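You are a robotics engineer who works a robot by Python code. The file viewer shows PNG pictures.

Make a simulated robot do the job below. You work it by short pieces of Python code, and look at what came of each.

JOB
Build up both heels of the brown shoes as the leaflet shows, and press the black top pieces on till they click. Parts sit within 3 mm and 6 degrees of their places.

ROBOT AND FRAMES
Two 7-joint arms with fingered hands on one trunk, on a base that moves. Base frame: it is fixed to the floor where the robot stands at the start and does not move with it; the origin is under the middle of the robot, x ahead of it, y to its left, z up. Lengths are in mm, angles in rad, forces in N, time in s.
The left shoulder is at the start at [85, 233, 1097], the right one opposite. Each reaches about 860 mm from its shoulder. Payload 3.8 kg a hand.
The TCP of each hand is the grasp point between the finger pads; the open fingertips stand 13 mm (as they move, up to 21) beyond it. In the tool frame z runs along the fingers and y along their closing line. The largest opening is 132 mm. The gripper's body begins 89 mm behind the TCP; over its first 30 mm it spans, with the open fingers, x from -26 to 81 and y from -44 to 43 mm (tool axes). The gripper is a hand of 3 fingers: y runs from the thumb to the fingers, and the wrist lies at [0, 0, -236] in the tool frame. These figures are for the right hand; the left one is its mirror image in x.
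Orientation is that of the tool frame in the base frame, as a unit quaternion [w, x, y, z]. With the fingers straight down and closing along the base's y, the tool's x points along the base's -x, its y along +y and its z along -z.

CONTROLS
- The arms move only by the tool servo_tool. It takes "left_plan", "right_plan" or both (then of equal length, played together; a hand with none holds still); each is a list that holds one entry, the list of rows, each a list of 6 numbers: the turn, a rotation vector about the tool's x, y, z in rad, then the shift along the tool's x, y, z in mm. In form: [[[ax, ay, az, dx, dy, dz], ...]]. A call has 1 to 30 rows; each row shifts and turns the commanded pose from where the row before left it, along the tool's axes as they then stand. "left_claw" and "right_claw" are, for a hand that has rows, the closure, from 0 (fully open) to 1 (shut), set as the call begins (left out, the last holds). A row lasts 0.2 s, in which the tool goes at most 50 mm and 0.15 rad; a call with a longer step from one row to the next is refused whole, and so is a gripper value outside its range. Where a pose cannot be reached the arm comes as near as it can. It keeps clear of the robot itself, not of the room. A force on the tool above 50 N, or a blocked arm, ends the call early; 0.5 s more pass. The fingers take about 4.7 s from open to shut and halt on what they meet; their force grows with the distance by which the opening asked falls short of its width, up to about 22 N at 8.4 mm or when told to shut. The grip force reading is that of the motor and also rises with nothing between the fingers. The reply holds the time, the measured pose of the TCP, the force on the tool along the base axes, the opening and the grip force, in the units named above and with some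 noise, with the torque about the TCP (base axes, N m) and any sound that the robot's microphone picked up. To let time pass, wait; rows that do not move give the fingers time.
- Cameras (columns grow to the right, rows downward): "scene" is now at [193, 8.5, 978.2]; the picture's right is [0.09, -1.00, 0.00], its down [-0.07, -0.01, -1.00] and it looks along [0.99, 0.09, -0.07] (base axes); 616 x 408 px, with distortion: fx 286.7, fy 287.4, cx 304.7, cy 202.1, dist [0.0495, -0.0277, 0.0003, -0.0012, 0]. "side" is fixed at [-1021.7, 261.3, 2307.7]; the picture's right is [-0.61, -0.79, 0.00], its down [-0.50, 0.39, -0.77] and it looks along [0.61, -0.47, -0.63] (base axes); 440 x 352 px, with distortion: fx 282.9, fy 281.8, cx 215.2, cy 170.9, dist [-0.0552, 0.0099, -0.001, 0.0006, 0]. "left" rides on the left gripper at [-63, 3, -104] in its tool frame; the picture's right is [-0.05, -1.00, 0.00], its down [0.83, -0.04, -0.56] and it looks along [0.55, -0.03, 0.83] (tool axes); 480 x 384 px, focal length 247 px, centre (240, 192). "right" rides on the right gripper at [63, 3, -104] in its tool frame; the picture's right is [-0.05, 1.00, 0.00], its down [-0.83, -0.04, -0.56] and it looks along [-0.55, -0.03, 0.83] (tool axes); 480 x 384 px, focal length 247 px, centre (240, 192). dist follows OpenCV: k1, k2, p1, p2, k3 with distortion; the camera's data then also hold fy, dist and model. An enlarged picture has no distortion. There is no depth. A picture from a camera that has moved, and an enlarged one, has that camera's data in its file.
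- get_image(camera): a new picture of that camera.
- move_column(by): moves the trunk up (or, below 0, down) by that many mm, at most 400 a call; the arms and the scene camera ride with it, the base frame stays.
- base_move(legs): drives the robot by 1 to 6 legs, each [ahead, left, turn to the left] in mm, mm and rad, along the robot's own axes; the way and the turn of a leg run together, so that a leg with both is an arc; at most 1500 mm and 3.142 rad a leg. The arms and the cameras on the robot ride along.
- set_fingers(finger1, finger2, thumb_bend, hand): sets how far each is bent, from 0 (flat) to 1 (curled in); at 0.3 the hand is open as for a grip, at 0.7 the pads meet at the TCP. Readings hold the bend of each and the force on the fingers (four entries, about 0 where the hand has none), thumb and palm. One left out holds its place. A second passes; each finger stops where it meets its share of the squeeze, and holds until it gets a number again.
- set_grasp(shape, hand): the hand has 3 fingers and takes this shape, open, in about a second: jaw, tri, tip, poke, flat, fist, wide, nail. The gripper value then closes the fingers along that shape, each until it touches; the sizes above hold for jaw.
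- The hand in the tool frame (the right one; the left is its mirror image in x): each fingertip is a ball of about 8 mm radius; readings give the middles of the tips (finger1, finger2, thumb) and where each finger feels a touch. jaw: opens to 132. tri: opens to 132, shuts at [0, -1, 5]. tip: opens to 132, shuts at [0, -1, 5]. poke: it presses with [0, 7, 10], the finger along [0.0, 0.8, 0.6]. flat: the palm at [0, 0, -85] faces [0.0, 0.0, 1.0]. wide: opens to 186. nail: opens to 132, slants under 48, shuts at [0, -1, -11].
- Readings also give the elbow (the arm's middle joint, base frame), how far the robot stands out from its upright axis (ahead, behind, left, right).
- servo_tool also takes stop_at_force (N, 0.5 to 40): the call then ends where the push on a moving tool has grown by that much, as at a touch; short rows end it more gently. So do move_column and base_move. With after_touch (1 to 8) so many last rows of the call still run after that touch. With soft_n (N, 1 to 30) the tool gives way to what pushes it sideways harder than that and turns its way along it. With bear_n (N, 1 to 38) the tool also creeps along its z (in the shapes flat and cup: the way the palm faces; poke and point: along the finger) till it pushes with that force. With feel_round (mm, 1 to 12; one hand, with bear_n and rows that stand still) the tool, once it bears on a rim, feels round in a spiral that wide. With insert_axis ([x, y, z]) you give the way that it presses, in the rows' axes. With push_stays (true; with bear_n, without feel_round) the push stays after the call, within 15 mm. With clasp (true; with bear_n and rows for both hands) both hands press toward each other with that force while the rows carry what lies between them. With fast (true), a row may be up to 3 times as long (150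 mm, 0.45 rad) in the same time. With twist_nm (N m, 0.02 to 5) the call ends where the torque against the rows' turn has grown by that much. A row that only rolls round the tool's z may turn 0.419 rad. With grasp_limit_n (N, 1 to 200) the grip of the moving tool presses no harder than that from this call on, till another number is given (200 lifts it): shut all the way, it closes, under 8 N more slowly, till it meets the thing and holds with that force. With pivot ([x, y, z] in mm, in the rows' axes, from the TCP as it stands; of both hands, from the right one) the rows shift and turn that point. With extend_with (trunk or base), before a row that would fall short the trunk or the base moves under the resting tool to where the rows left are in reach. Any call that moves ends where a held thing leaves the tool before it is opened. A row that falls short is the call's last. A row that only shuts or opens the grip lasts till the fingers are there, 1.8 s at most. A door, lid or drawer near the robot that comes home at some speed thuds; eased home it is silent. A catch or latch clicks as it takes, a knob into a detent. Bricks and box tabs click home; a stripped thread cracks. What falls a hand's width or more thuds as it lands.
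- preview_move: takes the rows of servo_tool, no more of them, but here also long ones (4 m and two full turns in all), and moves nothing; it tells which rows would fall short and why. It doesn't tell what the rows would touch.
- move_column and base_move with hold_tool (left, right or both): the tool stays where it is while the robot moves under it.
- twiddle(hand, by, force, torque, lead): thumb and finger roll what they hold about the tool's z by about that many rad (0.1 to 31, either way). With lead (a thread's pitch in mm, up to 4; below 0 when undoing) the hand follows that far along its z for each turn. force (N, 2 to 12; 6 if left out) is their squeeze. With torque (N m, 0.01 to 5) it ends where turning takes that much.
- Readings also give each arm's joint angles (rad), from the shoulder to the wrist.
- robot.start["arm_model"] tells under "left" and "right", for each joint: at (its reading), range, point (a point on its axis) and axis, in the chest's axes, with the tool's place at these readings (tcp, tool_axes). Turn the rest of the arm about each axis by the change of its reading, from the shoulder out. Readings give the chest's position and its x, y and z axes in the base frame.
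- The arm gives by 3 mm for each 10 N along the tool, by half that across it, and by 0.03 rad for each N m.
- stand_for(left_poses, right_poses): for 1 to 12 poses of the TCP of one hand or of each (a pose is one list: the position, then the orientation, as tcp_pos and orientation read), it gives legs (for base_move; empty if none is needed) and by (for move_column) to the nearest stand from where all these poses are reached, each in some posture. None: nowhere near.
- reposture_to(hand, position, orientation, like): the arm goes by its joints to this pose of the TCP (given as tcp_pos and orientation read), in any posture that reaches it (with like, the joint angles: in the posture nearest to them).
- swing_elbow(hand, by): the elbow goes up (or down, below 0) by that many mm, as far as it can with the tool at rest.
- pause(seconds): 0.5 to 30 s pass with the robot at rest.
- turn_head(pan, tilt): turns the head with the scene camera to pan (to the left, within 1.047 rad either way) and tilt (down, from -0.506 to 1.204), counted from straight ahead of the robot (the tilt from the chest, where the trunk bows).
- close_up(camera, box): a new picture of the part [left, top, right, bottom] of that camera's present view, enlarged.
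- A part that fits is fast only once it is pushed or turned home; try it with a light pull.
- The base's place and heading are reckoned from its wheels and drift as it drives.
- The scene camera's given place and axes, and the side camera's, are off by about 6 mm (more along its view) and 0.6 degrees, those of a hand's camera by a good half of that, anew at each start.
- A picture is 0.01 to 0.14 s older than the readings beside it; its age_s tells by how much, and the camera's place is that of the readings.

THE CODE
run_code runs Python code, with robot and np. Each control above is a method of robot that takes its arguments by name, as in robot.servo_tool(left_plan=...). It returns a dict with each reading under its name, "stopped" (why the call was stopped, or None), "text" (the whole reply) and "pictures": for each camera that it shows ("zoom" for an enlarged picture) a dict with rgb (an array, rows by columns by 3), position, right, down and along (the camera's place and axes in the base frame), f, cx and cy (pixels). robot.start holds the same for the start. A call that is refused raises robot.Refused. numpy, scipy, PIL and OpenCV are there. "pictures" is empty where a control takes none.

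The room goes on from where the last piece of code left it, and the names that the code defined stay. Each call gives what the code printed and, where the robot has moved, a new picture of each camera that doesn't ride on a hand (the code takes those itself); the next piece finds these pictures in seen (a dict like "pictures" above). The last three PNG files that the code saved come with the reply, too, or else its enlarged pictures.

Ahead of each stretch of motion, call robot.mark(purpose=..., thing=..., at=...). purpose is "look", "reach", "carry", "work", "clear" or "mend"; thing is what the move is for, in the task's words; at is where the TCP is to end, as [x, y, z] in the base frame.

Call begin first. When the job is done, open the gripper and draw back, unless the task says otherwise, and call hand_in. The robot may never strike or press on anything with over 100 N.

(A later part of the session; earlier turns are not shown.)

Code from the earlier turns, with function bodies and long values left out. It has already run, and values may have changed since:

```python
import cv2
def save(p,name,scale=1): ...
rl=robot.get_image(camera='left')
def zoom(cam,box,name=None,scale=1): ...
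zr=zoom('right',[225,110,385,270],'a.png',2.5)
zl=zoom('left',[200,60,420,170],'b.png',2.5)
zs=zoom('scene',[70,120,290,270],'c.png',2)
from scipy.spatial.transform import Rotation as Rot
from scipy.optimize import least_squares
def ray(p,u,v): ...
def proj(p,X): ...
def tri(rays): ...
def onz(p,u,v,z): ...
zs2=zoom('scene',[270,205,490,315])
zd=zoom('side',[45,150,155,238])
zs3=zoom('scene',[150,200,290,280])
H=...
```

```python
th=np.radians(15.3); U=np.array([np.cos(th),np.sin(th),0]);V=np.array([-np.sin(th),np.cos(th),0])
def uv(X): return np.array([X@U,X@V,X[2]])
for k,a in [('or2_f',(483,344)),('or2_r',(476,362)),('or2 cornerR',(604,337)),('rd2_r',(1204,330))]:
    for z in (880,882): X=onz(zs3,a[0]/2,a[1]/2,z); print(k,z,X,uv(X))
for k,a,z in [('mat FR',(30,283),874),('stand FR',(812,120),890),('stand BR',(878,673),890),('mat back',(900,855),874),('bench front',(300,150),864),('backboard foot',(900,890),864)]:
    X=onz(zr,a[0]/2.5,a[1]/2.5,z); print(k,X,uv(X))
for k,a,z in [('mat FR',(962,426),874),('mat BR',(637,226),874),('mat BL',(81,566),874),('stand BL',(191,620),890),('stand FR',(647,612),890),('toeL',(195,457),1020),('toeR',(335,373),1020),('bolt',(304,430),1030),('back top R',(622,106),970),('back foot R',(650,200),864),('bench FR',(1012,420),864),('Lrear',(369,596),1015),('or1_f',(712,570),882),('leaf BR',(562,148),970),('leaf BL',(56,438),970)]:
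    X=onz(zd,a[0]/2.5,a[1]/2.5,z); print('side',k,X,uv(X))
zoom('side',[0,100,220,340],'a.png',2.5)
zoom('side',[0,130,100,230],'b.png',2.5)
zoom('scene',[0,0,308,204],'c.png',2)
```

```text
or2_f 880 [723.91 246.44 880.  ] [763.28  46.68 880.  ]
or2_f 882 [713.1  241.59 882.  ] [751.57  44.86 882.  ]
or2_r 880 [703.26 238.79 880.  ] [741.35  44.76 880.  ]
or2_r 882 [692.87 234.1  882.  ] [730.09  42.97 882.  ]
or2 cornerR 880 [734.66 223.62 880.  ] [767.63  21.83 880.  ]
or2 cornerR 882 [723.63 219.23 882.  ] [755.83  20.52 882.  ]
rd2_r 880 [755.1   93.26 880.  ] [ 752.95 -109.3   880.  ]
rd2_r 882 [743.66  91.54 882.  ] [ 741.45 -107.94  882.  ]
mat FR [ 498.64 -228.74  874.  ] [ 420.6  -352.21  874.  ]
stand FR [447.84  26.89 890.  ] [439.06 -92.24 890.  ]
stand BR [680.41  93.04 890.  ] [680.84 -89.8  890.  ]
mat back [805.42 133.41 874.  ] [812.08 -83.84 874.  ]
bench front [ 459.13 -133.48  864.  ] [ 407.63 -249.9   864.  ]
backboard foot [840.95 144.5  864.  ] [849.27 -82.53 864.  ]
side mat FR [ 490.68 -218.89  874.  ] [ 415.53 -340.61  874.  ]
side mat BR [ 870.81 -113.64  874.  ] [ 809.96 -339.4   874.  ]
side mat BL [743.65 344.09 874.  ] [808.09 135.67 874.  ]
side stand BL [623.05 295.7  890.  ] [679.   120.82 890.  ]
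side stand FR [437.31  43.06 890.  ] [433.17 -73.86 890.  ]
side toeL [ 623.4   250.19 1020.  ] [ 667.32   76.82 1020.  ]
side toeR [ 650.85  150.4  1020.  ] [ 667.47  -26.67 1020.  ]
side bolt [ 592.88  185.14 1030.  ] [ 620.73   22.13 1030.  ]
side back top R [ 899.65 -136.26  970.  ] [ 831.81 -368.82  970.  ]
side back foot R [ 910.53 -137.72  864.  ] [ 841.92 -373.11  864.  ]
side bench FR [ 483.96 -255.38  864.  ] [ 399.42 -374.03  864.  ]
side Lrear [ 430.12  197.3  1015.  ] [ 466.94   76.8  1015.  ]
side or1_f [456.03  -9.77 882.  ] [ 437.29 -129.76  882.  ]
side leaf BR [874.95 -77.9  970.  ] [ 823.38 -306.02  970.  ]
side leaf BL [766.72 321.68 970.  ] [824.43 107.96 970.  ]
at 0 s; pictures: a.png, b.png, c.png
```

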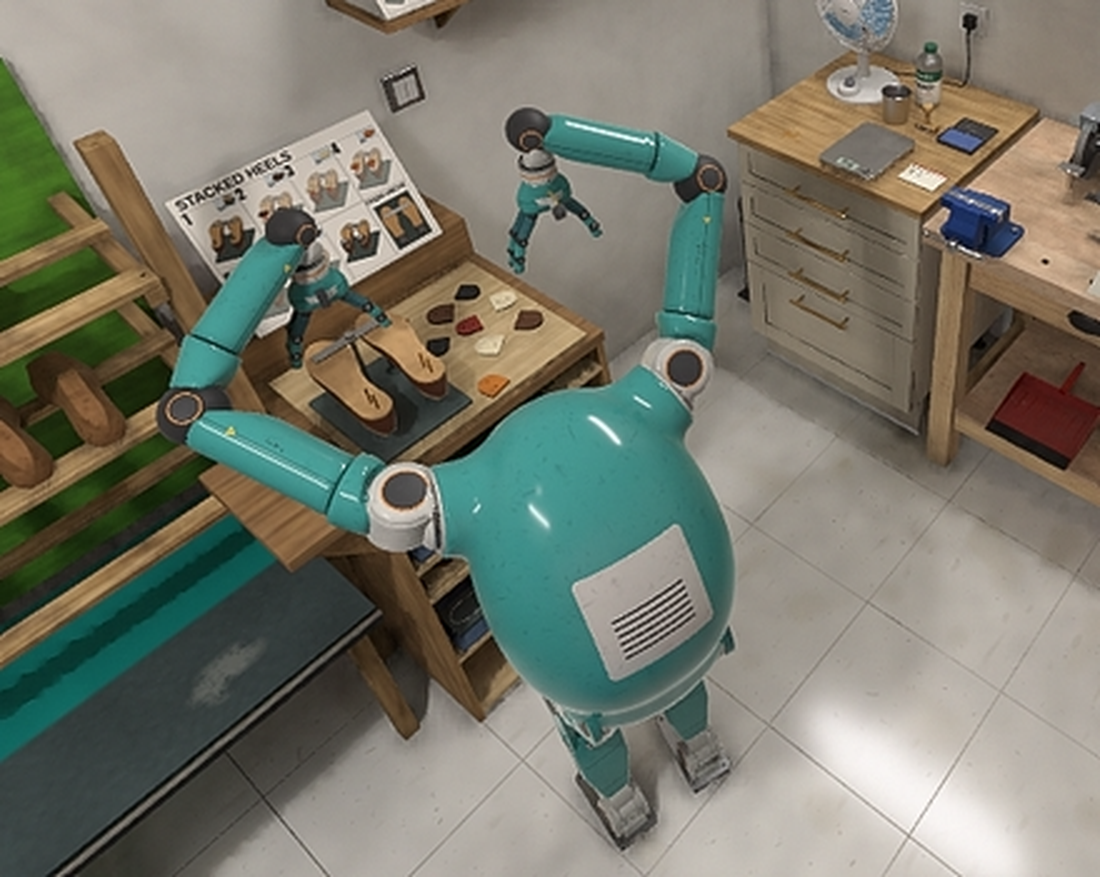

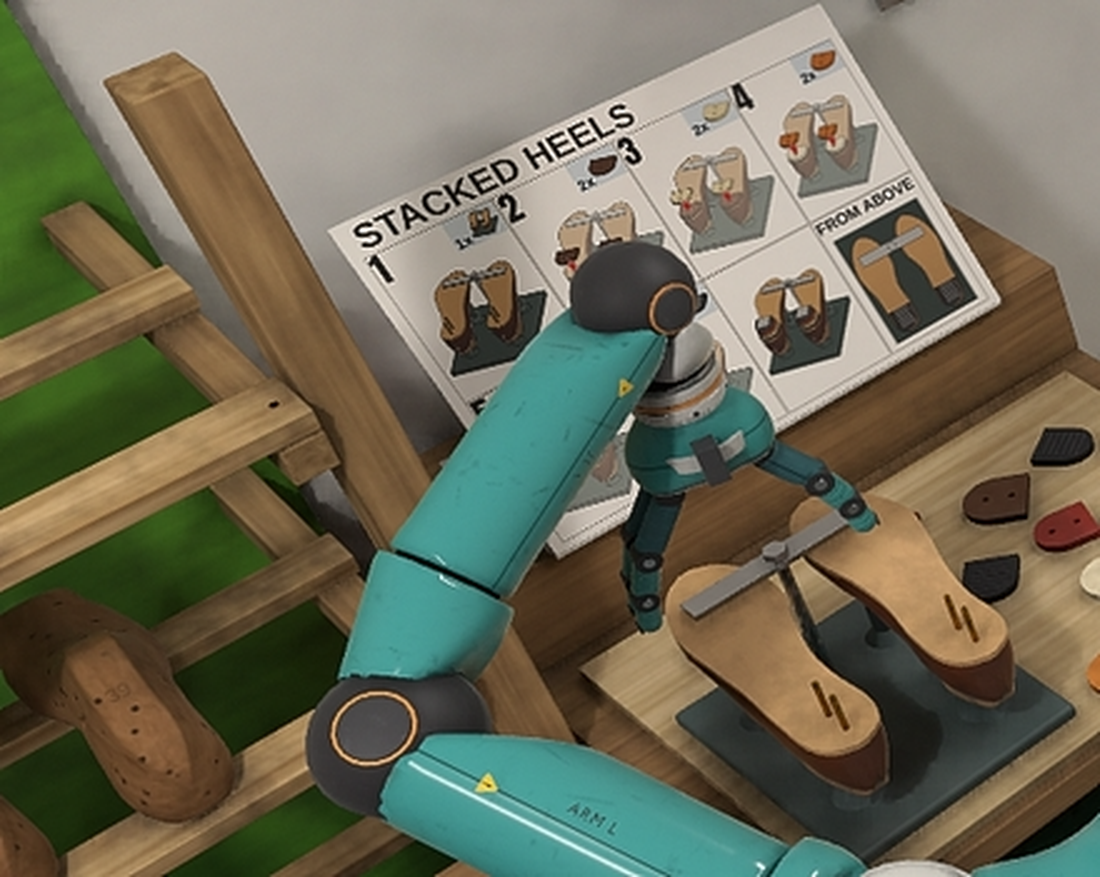

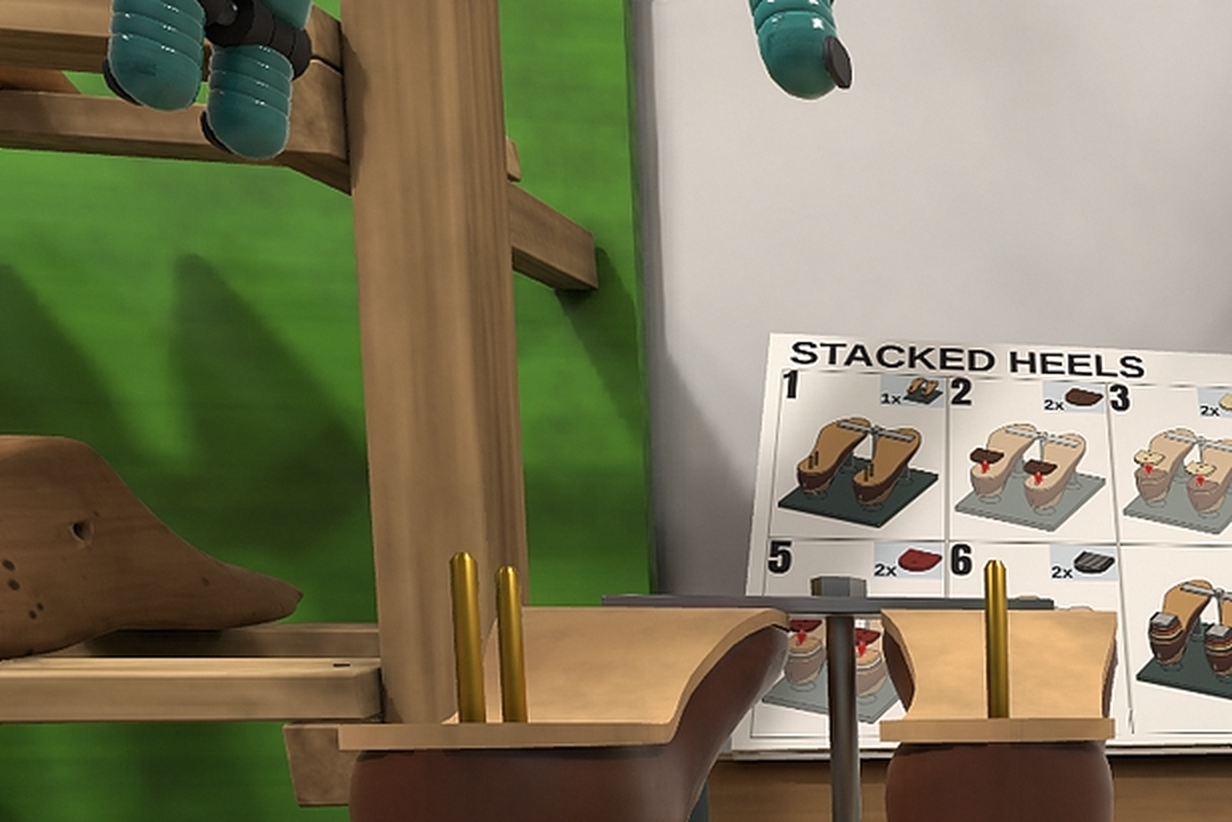

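```python
zsa=zoom('side',[0,130,100,230]); zsb=zoom('scene',[0,0,308,204])
for k,a,b in [('rack low rail end',(355,562),(380,667)),('rack rail2 end',(312,415),(342,52)),('last toe',(195,815),(300,598))]:
    X,e=tri([ray(zsa,a[0]/2.5,a[1]/2.5),ray(zsb,b[0]/2,b[1]/2)]);print(k,X,uv(X),e)
o,d=ray(zsb,390/2,100/2); o2,d2=ray(zsa,130/2.5,95/2.5)
t=np.linalg.solve(np.array([d[:2],-d2[:2]]).T,(o2-o)[:2]); X=o2+d2*t[1]; print('post top',X,uv(X))
def Rh(h):
    h=np.radians(h); y=np.array([np.cos(h),np.sin(h),0]); z=np.array([0,0,-1.]); return np.stack([np.cross(y,z),y,z],1)
def R2q(R): q=Rot.from_matrix(R).as_quat(); return [float(q[3]),float(q[0]),float(q[1]),float(q[2])]
def q2R(q): return Rot.from_quat([q[1],q[2],q[3],q[0]]).as_matrix()
AM=robot.start['arm_model']
def fk(hand,q,cp,cR):
    m=AM[hand]; R=np.eye(3); t=np.zeros(3); pts=[]
    for i in range(7):
        p=np.array(m['point'][i]); a=np.array(m['axis'][i]); a=a/np.linalg.norm(a)
        pts.append(cp+cR@(R@p+t))
        Ri=Rot.from_rotvec(a*(q[i]-m['at'][i])).as_matrix()
        t=t+R@(p-Ri@p); R=R@Ri
    return cp+cR@(R@np.array(m['tcp'])+t), cR@R@np.array(m['tool_axes']).T, np.array(pts)
st=robot.start
cp0=np.array(st['chest position']); cR0=np.array(st['chest axes']).T
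for h in('left','right'):
    print(fk(h,st[h+'_joint angles'],cp0,cR0))
P0={'or1':(473,-14,207),'cr1':(580,-54,234),'br1':(602,-150,51),'rd1':(662,-42,268),'cr2':(693,-131,85),'br2':(733,-10,247),'rd2':(748,84,-29),'or2':(703,238,18),'bk1':(640,32,-20),'bk2':(778,-78,50)}
poses=[[x,y,895]+R2q(Rh(h)) for k,(x,y,h) in P0.items()]+[[446,198,1045]+R2q(Rh(15)),[476,91,1045]+R2q(Rh(15))]
print(robot.stand_for(right_poses=poses)['text'])
print(robot.stand_for(right_poses=poses[:7]+poses[8:],left_poses=[poses[7],poses[10]])['text'])
save(zsb,'a.png')
```

```text
rack low rail end [ 748.59  457.96 1024.32] [ 842.9   244.19 1024.32] [26.59, 26.59]
rack rail2 end [ 648.63  405.5  1248.74] [ 732.64  219.97 1248.74] [2.64, 2.64]
last toe [ 683.2   547.5  1004.53] [ 803.45  347.82 1004.53] [69.53, 69.53]
post top [ 679.18  408.04 1489.7 ] [ 762.78  214.36 1489.7 ]
(array([ 464.34,  202.75, 1132.59]), array([[-1.,  0.,  0.],
       [ 0.,  1., -0.],
       [-0., -0., -1.]]), array([[  56.39,  174.4 , 1073.66],
       [  84.13,  233.3 , 1096.64],
       [ 148.37,  295.98, 1132.71],
       [ 312.51,  419.92, 1230.21],
       [ 375.05,  362.58, 1282.62],
       [ 464.33,  202.77, 1368.96],
       [ 464.38,  202.76, 1313.9 ]]))
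(array([ 336.38, -158.31, 1240.49]), array([[-1.,  0.,  0.],
       [ 0.,  1.,  0.],
       [-0.,  0., -1.]]), array([[  56.39, -173.4 , 1073.66],
       [  77.59, -230.5 , 1106.05],
       [ 123.37, -288.49, 1168.45],
       [ 240.  , -400.03, 1328.98],
       [ 281.05, -333.  , 1390.37],
       [ 336.39, -158.6 , 1476.82],
       [ 336.45, -158.52, 1421.85]]))
legs: [[75.0, 150.0, 0.0], [0.0, 0.0, 0.524]]
by: -100.0
legs: None
by: None
at 0 s; pictures: scene, side, a.png
```

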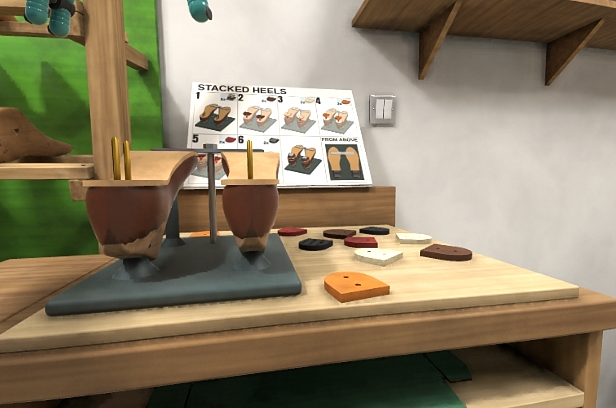

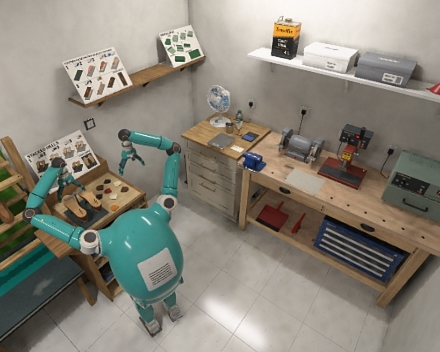

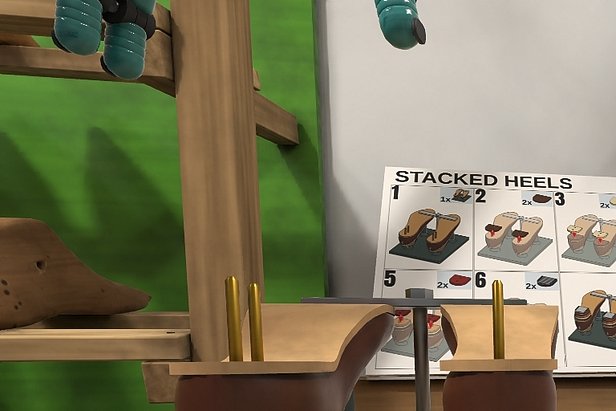

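```python
pl=rl['pictures']['left']
for k,a in [('body top',(570,468)),('knee',(520,312)),('foot',(500,285)),('body left',(460,620))]:
    print(k,[onz(pl,a[0]/2,a[1]/2,z).round() for z in (1150,1050,950,850,400,0)])
def ik(hand,p,R,cp,cR,q0,w=0.02):
    m=AM[hand]; lo=np.array(m['range'])[:,0]+0.01; hi=np.array(m['range'])[:,1]-0.01
    q0=np.clip(q0,lo+1e-3,hi-1e-3)
    def f(q):
        a,b,_=fk(hand,q,cp,cR); return np.r_[a-p,300*Rot.from_matrix(b@R.T).as_rotvec(),w*(q-q0)]
    s=least_squares(f,q0,bounds=(lo,hi),max_nfev=60); return s.x,np.linalg.norm(s.fun[:6])
def chest(dx,dy,ph):
    Rz=Rot.from_rotvec([0,0,np.radians(ph)]).as_matrix(); return Rz@cp0+[dx,dy,0],Rz@cR0
qr0=np.array(st['right_joint angles']); ql0=np.array(st['left_joint angles'])
for (dx,dy,ph) in [(0,0,0),(110,60,15),(90,120,20),(75,150,30)]:
    cp,cR=chest(dx,dy,ph); print('stand',dx,dy,ph,uv(np.array([dx,dy,0])))
    qc,e=ik('right',np.array([500,0,1050]),Rh(60),cp,cR,qr0)
    for k,(x,y,h) in list(P0.items())+[('L',(446,198,15)),('R',(476,91,15))]:
        zz=1050 if k in 'LR' else 895
        q0=qc.copy(); 
        q,e=ik('right',np.array([x,y,zz]),Rh(60),cp,cR,q0)
        q2,e2=ik('right',np.array([x,y,1060]),Rh(60),cp,cR,q0)
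        print(' ',k,h,q,round(e,1),'| high',round(e2,1),fk('right',q,cp,cR)[2][3].round())
print(ik('right',np.array([500,0,1050]),Rh(60),cp,cR,qr0),ik('right',np.array([500,0,1050]),Rh(0),cp,cR,qr0))
```

```text
body top [array([ 448.,  180., 1150.]), array([ 355.,  151., 1050.]), array([262., 121., 950.]), array([168.,  92., 850.]), array([-250.,  -41.,  400.]), array([-622., -160.,    0.])]
knee [array([ 487.,  196., 1150.]), array([ 440.,  185., 1050.]), array([393., 173., 950.]), array([346., 162., 850.]), array([134., 111., 400.]), array([-54.,  66.,   0.])]
foot [array([ 492.,  200., 1150.]), array([ 451.,  194., 1050.]), array([410., 187., 950.]), array([369., 181., 850.]), array([185., 152., 400.]), array([ 21., 126.,   0.])]
body left [array([ 383.,  204., 1150.]), array([ 215.,  203., 1050.]), array([ 47., 201., 950.]), array([-121.,  199.,  850.]), array([-878.,  192.,  400.]), array([-1550.,   186.,     0.])]
stand 0 0 0 [0. 0. 0.]
  or1 207 [ 2.31  0.78 -1.68  1.73  1.9  -1.3   0.31] 0.0 | high 0.0 [ 384. -291. 1203.]
  cr1 234 [ 2.22  0.74 -1.67  1.31  1.91 -1.39 -0.06] 0.0 | high 0.0 [ 394. -284. 1175.]
  br1 51 [ 2.17  0.93 -1.66  1.33  1.88 -1.41 -0.23] 0.0 | high 0.0 [ 379. -345. 1169.]
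  rd1 268 [ 2.19  0.43 -1.69  0.61  1.98 -1.51 -0.44] 0.0 | high 14.0 [ 403. -190. 1139.]
  cr2 85 [ 2.13  0.5  -1.65  0.44  1.93 -1.55 -0.66] 0.0 | high 20.7 [ 407. -217. 1126.]
  br2 247 [ 2.15  0.22 -1.57  0.19  1.85 -1.5  -0.62] 50.1 | high 72.6 [ 391. -128. 1111.]
  rd2 -29 [ 2.17  0.11 -1.56  0.19  1.84 -1.41 -0.5 ] 89.0 | high 110.0 [ 377.  -93. 1109.]
  or2 18 [ 2.22 -0.09 -1.41  0.19  1.71 -1.35 -0.3 ] 122.2 | high 141.6 [ 342.  -37. 1108.]
  bk1 -20 [ 2.21  0.25 -1.69  0.48  2.   -1.53 -0.38] 0.0 | high 19.3 [ 390. -132. 1132.]
  bk2 50 [ 2.11  0.32 -1.56  0.19  1.82 -1.46 -0.73] 69.5 | high 91.5 [ 400. -163. 1110.]
  L 15 [ 2.6   0.13 -1.51  0.82  2.15 -1.67  0.19] 0.0 | high 0.0 [ 327.  -73. 1241.]
  R 15 [ 2.56  0.49 -1.57  1.22  2.15 -1.59  0.2 ] 0.0 | high 0.0 [ 358. -183. 1264.]
stand 110 60 15 [121.93  28.85   0.  ]
  or1 207 [ 2.29  1.36 -1.65  2.48  1.79 -1.29  0.76] 0.0 | high 0.0 [ 511. -301. 1207.]
  cr1 234 [ 2.17  1.48 -1.64  2.17  1.79 -1.36  0.33] 0.0 | high 0.0 [ 496. -335. 1187.]
  br1 51 [ 2.2   1.73 -1.75  2.13  1.79 -1.37  0.02] 0.0 | high 0.0 [ 437. -393. 1184.]
  rd1 268 [ 2.12  1.34 -1.62  1.84  1.81 -1.4   0.13] 0.0 | high 0.0 [ 522. -302. 1177.]
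  cr2 85 [ 2.1   1.51 -1.66  1.75  1.82 -1.4  -0.13] 0.0 | high 0.0 [ 490. -346. 1176.]
  br2 247 [ 2.11  1.14 -1.62  1.47  1.84 -1.43 -0.04] 0.0 | high 0.0 [ 551. -245. 1166.]
  rd2 -29 [ 2.12  0.86 -1.57  1.19  1.83 -1.47 -0.02] 0.0 | high 0.0 [ 570. -156. 1153.]
  or2 18 [ 2.18  0.42 -1.56  0.83  1.86 -1.51  0.07] 0.0 | high 0.4 [ 547.  -17. 1141.]
  bk1 -20 [ 2.2   1.16 -1.65  1.82  1.83 -1.36  0.29] 0.0 | high 0.0 [ 545. -246. 1186.]
  bk2 50 [ 2.03  1.2  -1.54  1.29  1.81 -1.48 -0.27] 0.0 | high 0.0 [ 546. -266. 1151.]
  L 15 [ 2.6   0.72 -1.45  1.79  2.18 -1.51  0.82] 0.0 | high 0.0 [ 509.  -94. 1288.]
  R 15 [ 2.59  1.07 -1.49  2.04  2.2  -1.52  0.71] 0.0 | high 0.0 [ 508. -206. 1284.]
stand 90 120 20 [118.47  92.     0.  ]
  or1 207 [ 2.96  1.62 -2.52  2.5   1.81 -1.16  0.46] 9.2 | high 0.0 [ 440. -284. 1247.]
  cr1 234 [ 2.31  1.78 -1.87  2.2   1.78 -1.36  0.13] 0.0 | high 0.0 [ 441. -313. 1188.]
  br1 51 [ 2.32  2.   -1.92  2.09  1.76 -1.42 -0.19] 0.0 | high 0.0 [ 386. -353. 1170.]
  rd1 268 [ 2.21  1.61 -1.8   1.87  1.83 -1.36 -0.04] 0.0 | high 0.0 [ 482. -274. 1187.]
  cr2 85 [ 2.18  1.73 -1.83  1.72  1.83 -1.38 -0.32] 0.0 | high 0.0 [ 455. -305. 1180.]
  br2 247 [ 2.12  1.39 -1.7   1.53  1.85 -1.4  -0.16] 0.0 | high 0.0 [ 525. -220. 1174.]
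  rd2 -29 [ 2.13  1.13 -1.67  1.34  1.87 -1.42 -0.08] 0.0 | high 0.0 [ 556. -142. 1167.]
  or2 18 [ 2.13  0.77 -1.56  1.17  1.83 -1.48  0.14] 0.0 | high 0.0 [ 565.  -27. 1151.]
  bk1 -20 [ 2.22  1.45 -1.75  1.92  1.83 -1.34  0.17] 0.0 | high 0.0 [ 512. -232. 1191.]
  bk2 50 [ 2.05  1.42 -1.68  1.3   1.87 -1.43 -0.42] 0.0 | high 0.0 [ 522. -230. 1164.]
  L 15 [ 2.67  1.02 -1.58  2.02  2.24 -1.46  0.78] 0.0 | high 0.0 [ 499.  -96. 1302.]
  R 15 [ 2.67  1.38 -1.62  2.2   2.22 -1.55  0.62] 0.0 | high 0.0 [ 482. -208. 1275.]
stand 75 150 30 [111.92 124.89   0.  ]
  or1 207 [ 2.96  2.28 -2.37  2.5   1.7  -1.72  0.3 ] 26.8 | high 0.0 [ 412. -295. 1091.]
  cr1 234 [ 2.41  2.18 -1.96  2.25  1.71 -1.51 -0.  ] 0.0 | high 0.0 [ 405. -296. 1147.]
  br1 51 [ 2.38  2.36 -1.94  2.07  1.67 -1.58 -0.35] 0.0 | high 0.0 [ 355. -318. 1126.]
  rd1 268 [ 2.32  1.96 -1.95  1.94  1.77 -1.41 -0.14] 0.0 | high 0.0 [ 458. -257. 1172.]
  cr2 85 [ 2.26  2.06 -1.93  1.73  1.78 -1.44 -0.44] 0.0 | high 0.0 [ 434. -276. 1164.]
  br2 247 [ 2.13  1.73 -1.79  1.63  1.84 -1.39 -0.23] 0.0 | high 0.0 [ 510. -204. 1177.]
  rd2 -29 [ 2.04  1.49 -1.63  1.51  1.83 -1.43 -0.1 ] 0.0 | high 0.0 [ 553. -140. 1166.]
  or2 18 [ 2.11  1.15 -1.62  1.45  1.84 -1.43  0.19] 0.0 | high 0.0 [ 580.  -32. 1166.]
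  bk1 -20 [ 2.25  1.81 -1.84  2.02  1.79 -1.38  0.09] 0.0 | high 0.0 [ 492. -223. 1182.]
  bk2 50 [ 2.13  1.73 -1.87  1.36  1.9  -1.39 -0.51] 0.0 | high 0.0 [ 510. -204. 1174.]
  L 15 [ 2.68  1.33 -1.61  2.2   2.24 -1.53  0.84] 0.0 | high 0.0 [ 518.  -92. 1281.]
  R 15 [ 2.68  1.72 -1.6   2.33  2.22 -1.7   0.64] 0.0 | high 0.0 [ 487. -202. 1230.]
(array([ 2.69,  2.04, -1.59,  2.32,  2.17, -1.9 ,  0.39]), np.float64(2.505762231958427e-06)) (array([ 2.65,  2.04, -1.56,  2.32,  2.17, -1.9 ,  1.43]), np.float64(4.102263754639892e-06))
at 0 s; pictures: none, as the robot has not moved
```

```python
last={k:v for k,v in robot.start.items()}
LOG=[]
def upd(r):
    for k,v in r.items():
        if k not in('pictures',): last[k]=v
    LOG.append({k:v for k,v in r.items() if k!='pictures'}); return r
def pose(hand='right'): return np.array(last[hand+'_tcp_pos'],float),q2R(last[hand+'_orientation'])
def heading(R): return np.degrees(np.arctan2(R[1,1],R[0,1]))
def rows_from(p0,R0,poses):
    rows=[];p,R=p0,R0
    for (pn,Rn) in poses:
        rv=Rot.from_matrix(R.T@Rn).as_rotvec(); d=R.T@(pn-p)
        rows.append([float(x) for x in np.r_[rv,d]]); p,R=pn,Rn
    return rows
def prof(n,ramp=0.3):
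    t=(np.arange(n)+0.5)/n; v=np.minimum(1,np.minimum(t,1-t)/ramp+0.1); s=np.cumsum(v); return s/s[-1]
def rounded(pts,rad):
    pts=[np.array(p,float) for p in pts]; out=[pts[0]]
    for i in range(1,len(pts)-1):
        a,b,c=pts[i-1],pts[i],pts[i+1]; la,lc=np.linalg.norm(a-b),np.linalg.norm(c-b)
        A=b+(a-b)/la*min(rad,la*0.5); C=b+(c-b)/lc*min(rad,lc*0.5)
        for t in np.linspace(0,1,15): out.append((1-t)**2*A+2*t*(1-t)*b+t*t*C)
    out.append(pts[-1]); out=np.array(out); s=np.r_[0,np.cumsum(np.linalg.norm(np.diff(out,axis=0),axis=1))]
    return out,s
def plan(p0,R0,pts,R1,turn=None,rf=(0,1),v=40,w=0.14,rad=40,nmin=2):
    out,s=rounded([p0]+list(pts),rad)
    if turn is None: turn=(heading(R1)-heading(R0)+180)%360-180
    Rz=lambda a:Rot.from_rotvec([0,0,np.radians(a)]).as_matrix()
    rest=Rot.from_matrix((Rz(turn)@R0).T@R1).as_rotvec()
    for n in range(nmin,120):
        ps=[]
        for f in prof(n):
            p=np.array([np.interp(f*s[-1],s,out[:,k]) for k in range(3)])
            g=np.clip((f-rf[0])/(rf[1]-rf[0]),0,1)
            ps.append((p,Rz(turn*g)@R0@Rot.from_rotvec(rest*g).as_matrix()))
        rows=rows_from(p0,R0,ps); A=np.array(rows)
        if np.linalg.norm(A[:,:3],axis=1).max()<=w and np.linalg.norm(A[:,3:],axis=1).max()<=v: return rows
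def show(hand='right'):
    p,R=pose(hand)
    print(hand,'t',last['clock'],'p',p,'hd %.2f'%heading(R),'tilt',np.degrees(R[:2,2]),'F',last[hand+'_force'],'M',last[hand+'_moment'],'w',last[hand+'_grip_width'],'gf',last[hand+'_gripper_force'],'stop:',last['stopped'])
def servo(rows,hand='right',claw=None,**kw):
    a={hand+'_plan':[rows]}; 
    if claw is not None: a[hand+'_claw']=float(claw)
    r=upd(robot.servo_tool(**a,**kw)); show(hand); return r
p,R=pose('left')
RL=Rot.from_rotvec([np.radians(-22),0,0]).as_matrix()@Rh(180); print(RL)
rowsL=plan(p,R,[[365,235,1078]],RL)
print(len(rowsL),robot.preview_move(left_plan=[rowsL])['text'])
q,e=ik('left',np.array([365,235,1078]),RL,cp0,cR0,ql0);print(q,e,fk('left',q,cp0,cR0)[2])
```

```text
[[-0.   -1.    0.  ]
 [-0.93  0.   -0.37]
 [ 0.37 -0.   -0.93]]
16 every row is in reach
left fingertips at the last pose, as now bent (base frame): [[291.0, 243.0, 1069.0], [291.0, 221.0, 1078.0], [440.0, 232.0, 1075.0]]
[ 2.25  1.81 -1.22  2.11 -0.8   1.55  0.93] 7.40398219112991e-05 [[  56.39  174.4  1073.66]
 [  84.55  233.64 1095.22]
 [ 102.92  324.73 1122.07]
 [ 169.86  528.07 1199.41]
 [ 244.06  475.67 1240.58]
 [ 365.02  323.58 1297.15]
 [ 365.06  302.98 1246.09]]
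at 0 s; pictures: scene, side
```

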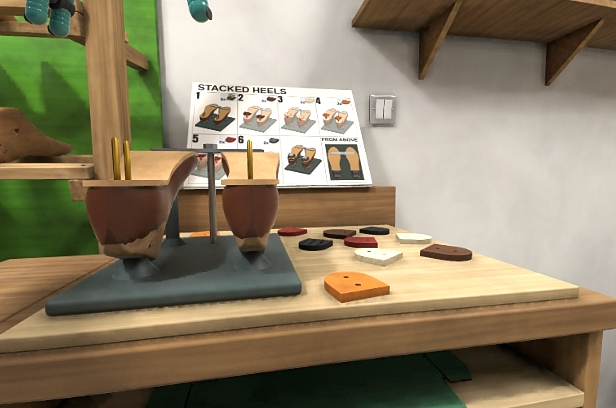

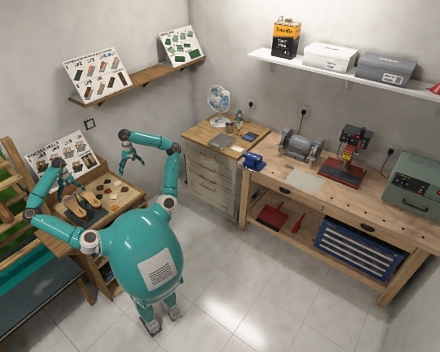

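```python
robot.mark(purpose='clear',thing='heel of the left brown shoe',at=[365,235,1078])
r=servo(rowsL,'left')
robot.mark(purpose='reach',thing='brown heel piece',at=[474,-6,1242])
r=upd(robot.base_move(legs=[[113,43.5,0.267]])); print(r['text'])
rl1=robot.get_image(camera='left')['pictures']['left']; rr1=robot.get_image(camera='right')['pictures']['right']
save(rl1,'l.png',2); save(rr1,'r.png',2)
```

```text
left t 3.5 p [ 365.4  233.8 1077.9] hd -179.64 tilt [  0.3 -21.4] F [-1.0, -0.3, -0.8] M [0.01, -0.03, 0.01] w 132.1 gf 0.1 stop: None
clock: 5.2
left_tcp_pos: [396.0, 380.0, 1077.1]
left_orientation: [0.115, 0.783, -0.592, 0.151]
left_force: [0.0, 0.2, 0.7]
left_moment: [-0.03, -0.01, -0.04]
left_grip_width: 132.1
left_gripper_force: 0.0
left_shape: jaw
left_bend: [0.3, 0.3, 0.3]
left_finger forces: [0.1, 0.1, 0.1, 0.1, 0.0, 0.0]
left_fingertips: [[-12.2, 74.2, 4.6], [11.4, 73.6, 5.2], [0.0, -74.9, 3.8]]
left_joint angles: [2.429, 1.812, -1.421, 2.121, -0.799, 1.529, 0.922]
left_elbow: [126.4, 610.1, 1205.2]
right_tcp_pos: [475.3, -2.8, 1240.4]
right_orientation: [0.0, -0.135, 0.991, 0.001]
right_force: [-0.4, 0.5, 0.3]
right_moment: [-0.03, 0.04, 0.0]
right_grip_width: 131.8
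right_gripper_force: 0.0
right_shape: jaw
right_bend: [0.3, 0.3, 0.3]
right_finger forces: [0.0, 0.0, 0.0, 0.1, 0.1, 0.0]
right_fingertips: [[11.4, 73.9, 5.6], [-12.4, 73.7, 4.9], [0.0, -75.3, 3.9]]
right_joint angles: [2.896, 1.236, -1.449, 1.682, 2.452, -2.009, -0.304]
right_elbow: [445.2, -263.0, 1331.8]
trunk travel left (down, up): [-383.0, 98.0]
robot x, y, heading: [110.4, 58.2, 0.27]
stands out: [452.0, 280.0, 599.0, 466.0]
chest position: [144.6, 68.6, 1083.0]
chest axes: [[0.8661, 0.2417, -0.4375], [-0.2689, 0.9632, -0.0003], [0.4213, 0.1179, 0.8992]]
head pan, tilt: [0.087, 0.072]
at 5 s; pictures: scene, side, l.png, r.png
```

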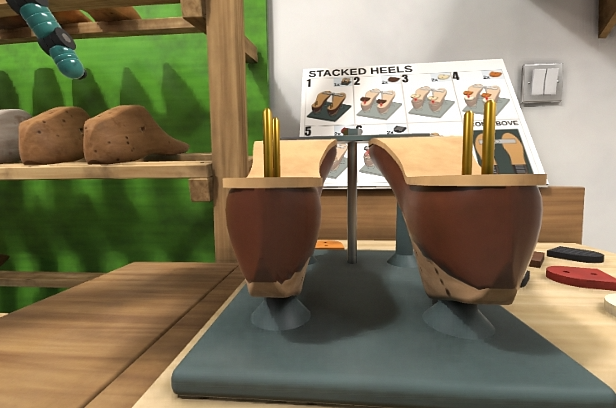

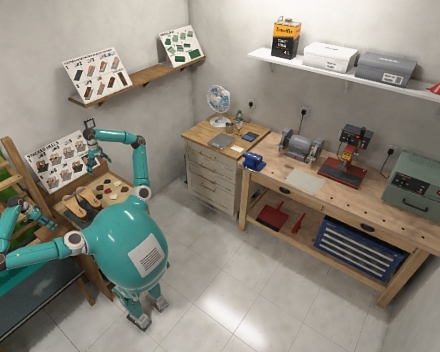

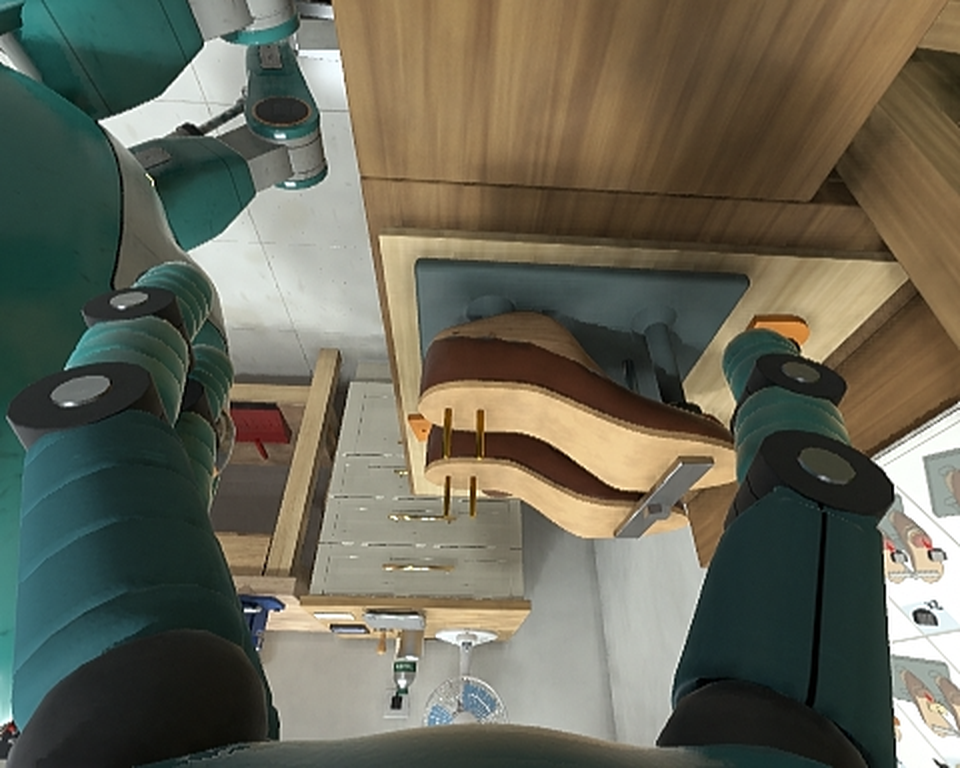

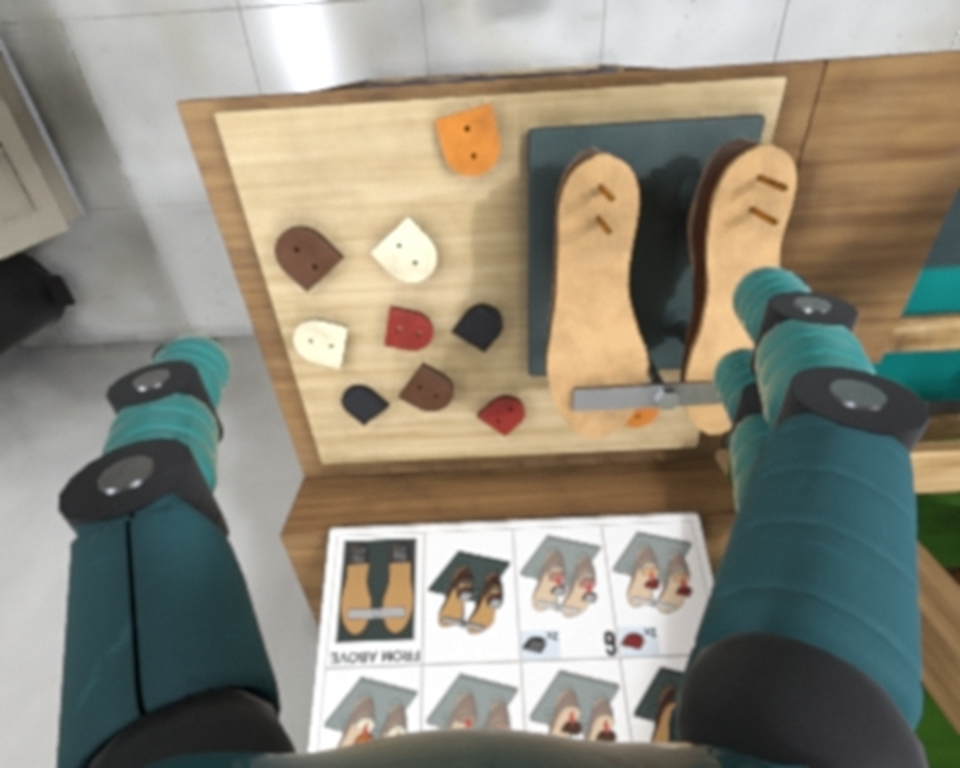

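```python
for i in range(3):
    r=robot.get_image(camera='right'); z=r['pictures']['right']; print(list(r.keys()),z['position'],z['along']*100)
print(r['text'])
zoom('right',[230,250,370,384],'a.png',2.5)
A1=zoom('right',[125,95,275,225],'b.png',2.5)
A2=zoom('right',[210,40,410,130],'c.png',2.5)
print(A1['position'],A2['position'])
```

```text
['stopped', 'text', 'taken', 'pictures'] [ 413.3  -15.4 1343.7] [ 54.14  12.24 -83.18]
['stopped', 'text', 'taken', 'pictures'] [ 413.3  -15.4 1343.7] [ 54.14  12.24 -83.18]
['stopped', 'text', 'taken', 'pictures'] [ 413.3  -15.4 1343.7] [ 54.14  12.24 -83.18]
taken
[ 413.3  -15.4 1343.7] [ 413.3  -15.4 1343.7]
at 5 s; pictures: a.png, b.png, c.png
```

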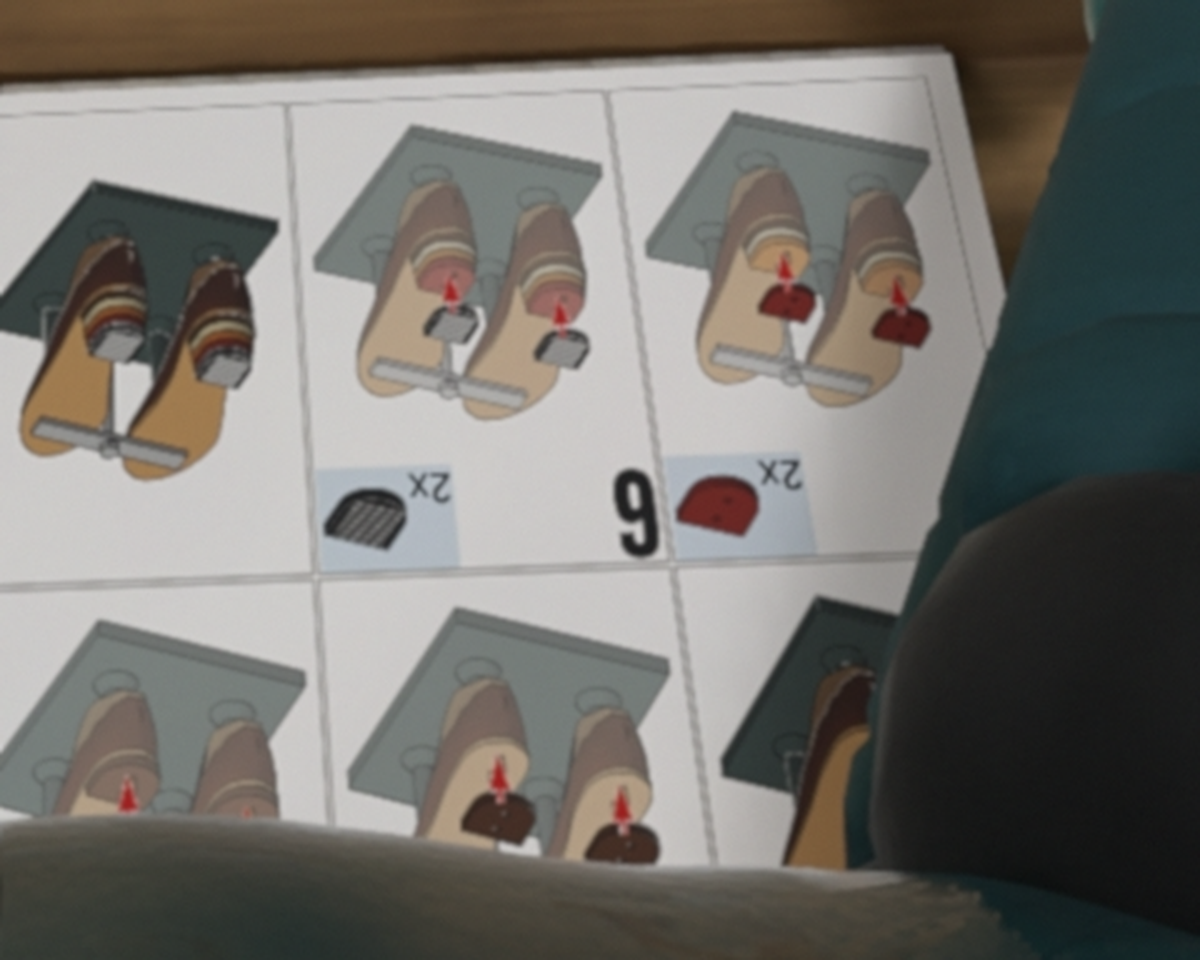

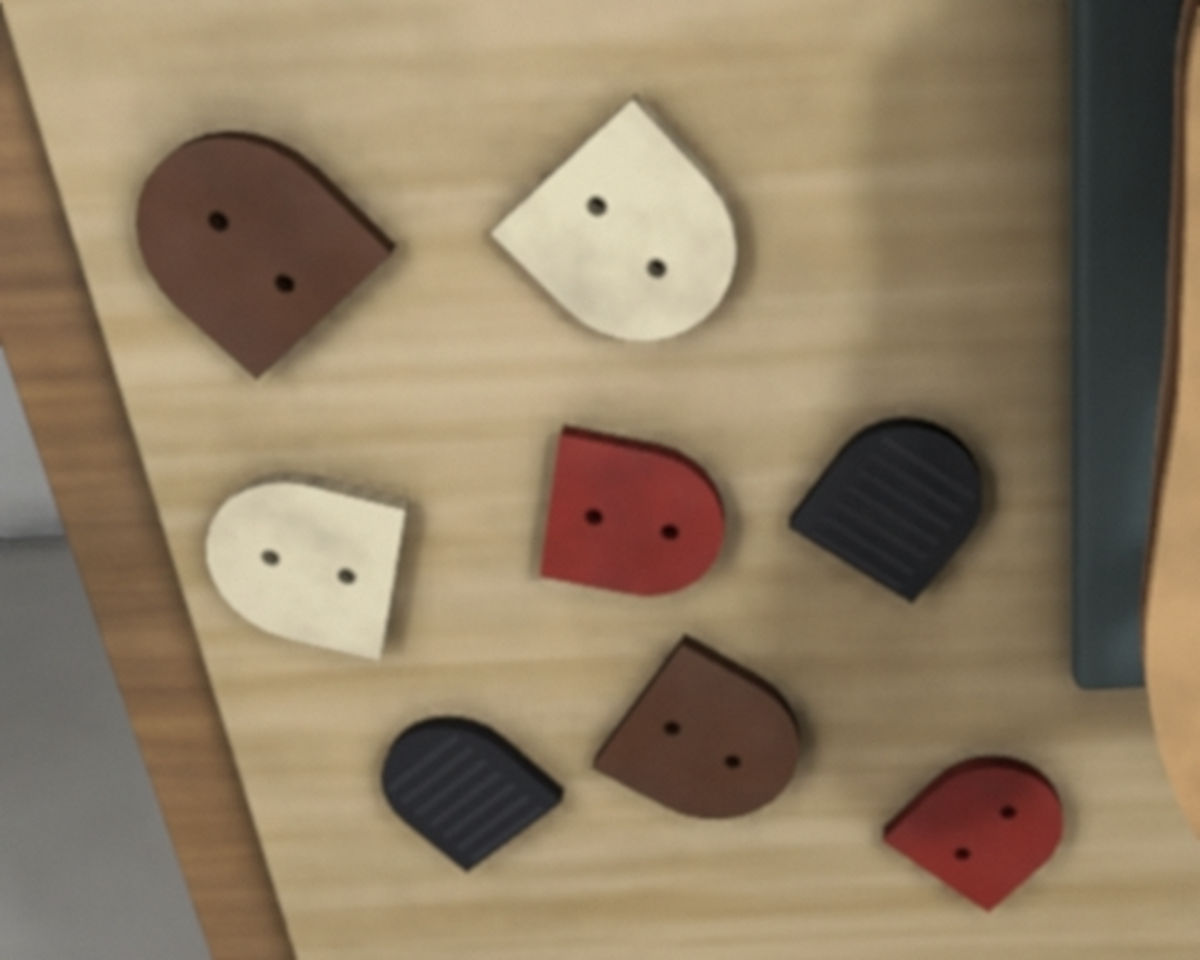

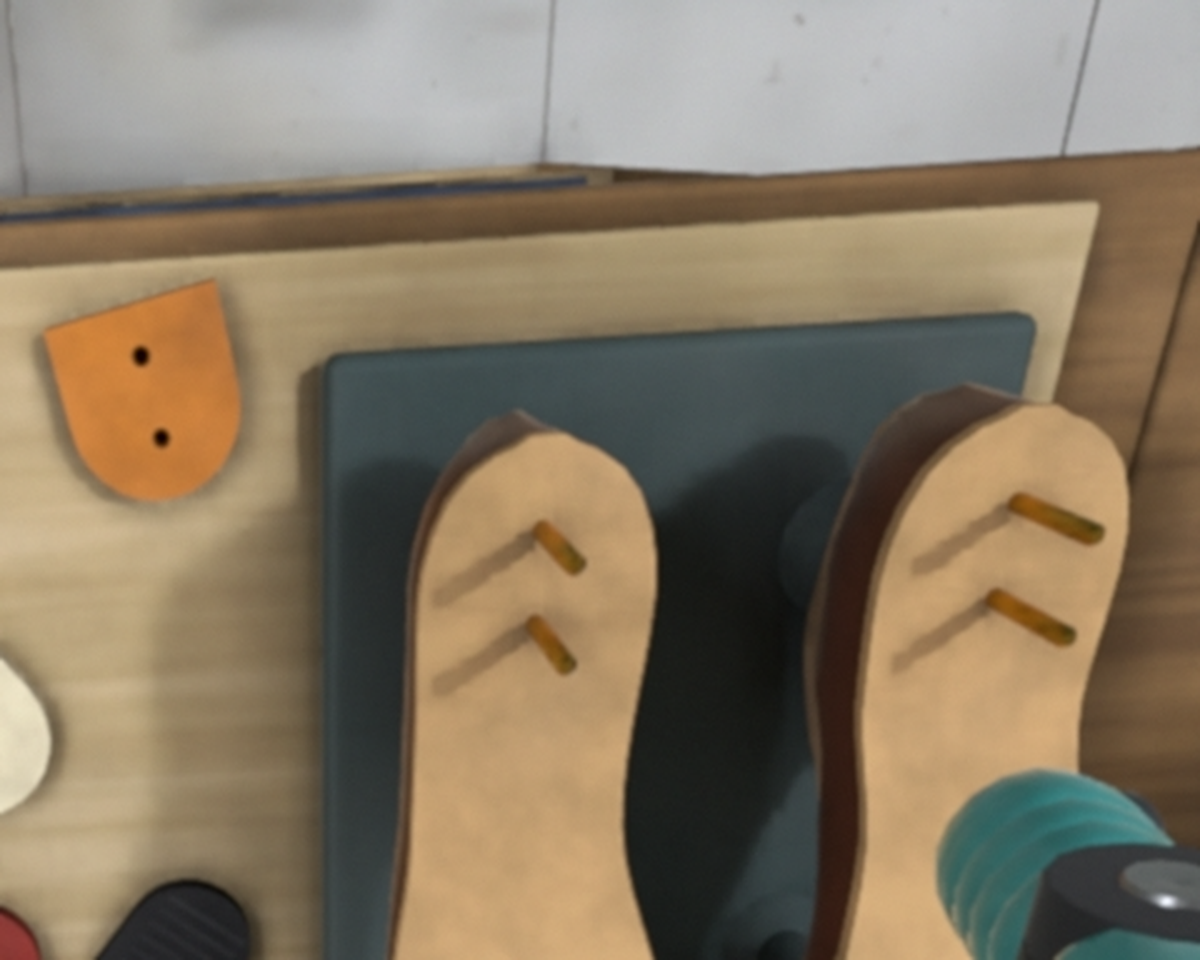

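```python
def rectify(p,c,ex,ey,half,res=0.25):
    # image: columns along ex, rows along ey, centred on c
    n=int(2*half/res); g=(np.arange(n)+0.5)*res-half
    X=np.asarray(c,float)+g[None,:,None]*ex+g[:,None,None]*ey
    uvp=proj(p,X).astype(np.float32)-0.5
    return cv2.remap(np.asarray(p['rgb']).astype(np.uint8),uvp[...,0],uvp[...,1],cv2.INTER_CUBIC)
D={'br1':((285,284),(219,221),(391,250),(257,379)),'cr1':((597,206),(657,268),(634,99),(491,234)),'cr2':((347,576),(270,557),(405,510),(380,658)),'rd1':((594,517),(670,532),(563,434),(542,575)),'br2':((672,728),(733,762),(684,644),(594,766)),'rd2':((962,854),(1008,812),(887,837),(988,911))}
for k,v in D.items():
    f,r_,c1,c2=[onz(A1,a/2.5,b/2.5,882) for a,b in v]; d=(f-r_)/np.linalg.norm(f-r_)
    print(k,(f+r_)/2,'sp %.2f'%np.linalg.norm(f-r_),'hd %.1f'%np.degrees(np.arctan2(d[1],d[0])),'w %.1f'%np.linalg.norm(c1-c2),'flat %.1f'%(((c1+c2)/2-(f+r_)/2)@d))
for k,v in {'bk1':((791,526),(912,602)),'bk2':((563,799),(466,871))}.items():
    c1,c2=[onz(A1,a/2.5,b/2.5,882) for a,b in v]; print(k,(c1+c2)/2,np.linalg.norm(c1-c2),np.degrees(np.arctan2(*(c1-c2)[1::-1])))
im=rectify(A1,[680,-30,882],np.array([0,-1.,0]),np.array([-1.,0,0]),160,0.32)
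save(im,'a.png')
SL=zoom('scene',[220,95,322,190],'b.png',2); LL=zoom('left',[192,198,272,266],'c.png',2.5)
print(SL['position'],SL['f'],LL['position'],LL['f'])
```

```text
br1 [ 608.88 -142.21  882.  ] sp 21.80 hd 52.1 w 55.0 flat 23.0
cr1 [583.55 -47.71 882.  ] sp 21.69 hd -126.6 w 52.4 flat 23.6
cr2 [ 699.97 -123.82  882.  ] sp 21.97 hd 86.1 w 51.4 flat 24.0
rd1 [666.19 -34.79 882.  ] sp 21.74 hd -90.2 w 45.6 flat 22.8
br2 [737.09  -2.95 882.  ] sp 22.03 hd -112.6 w 53.8 flat 23.6
rd2 [751.21  89.98 882.  ] sp 21.92 hd -27.6 w 44.9 flat 22.2
bk1 [665.24  28.92 882.  ] 42.59628490240779 -113.2525567460647
bk2 [784.63 -55.89 882.  ] 44.60684516858676 142.67898712306325
[290.8 118.6 978.3] 1250.1 [ 365.5  474.  1149.3] 1396.2
at 5 s; pictures: a.png, b.png, c.png
```

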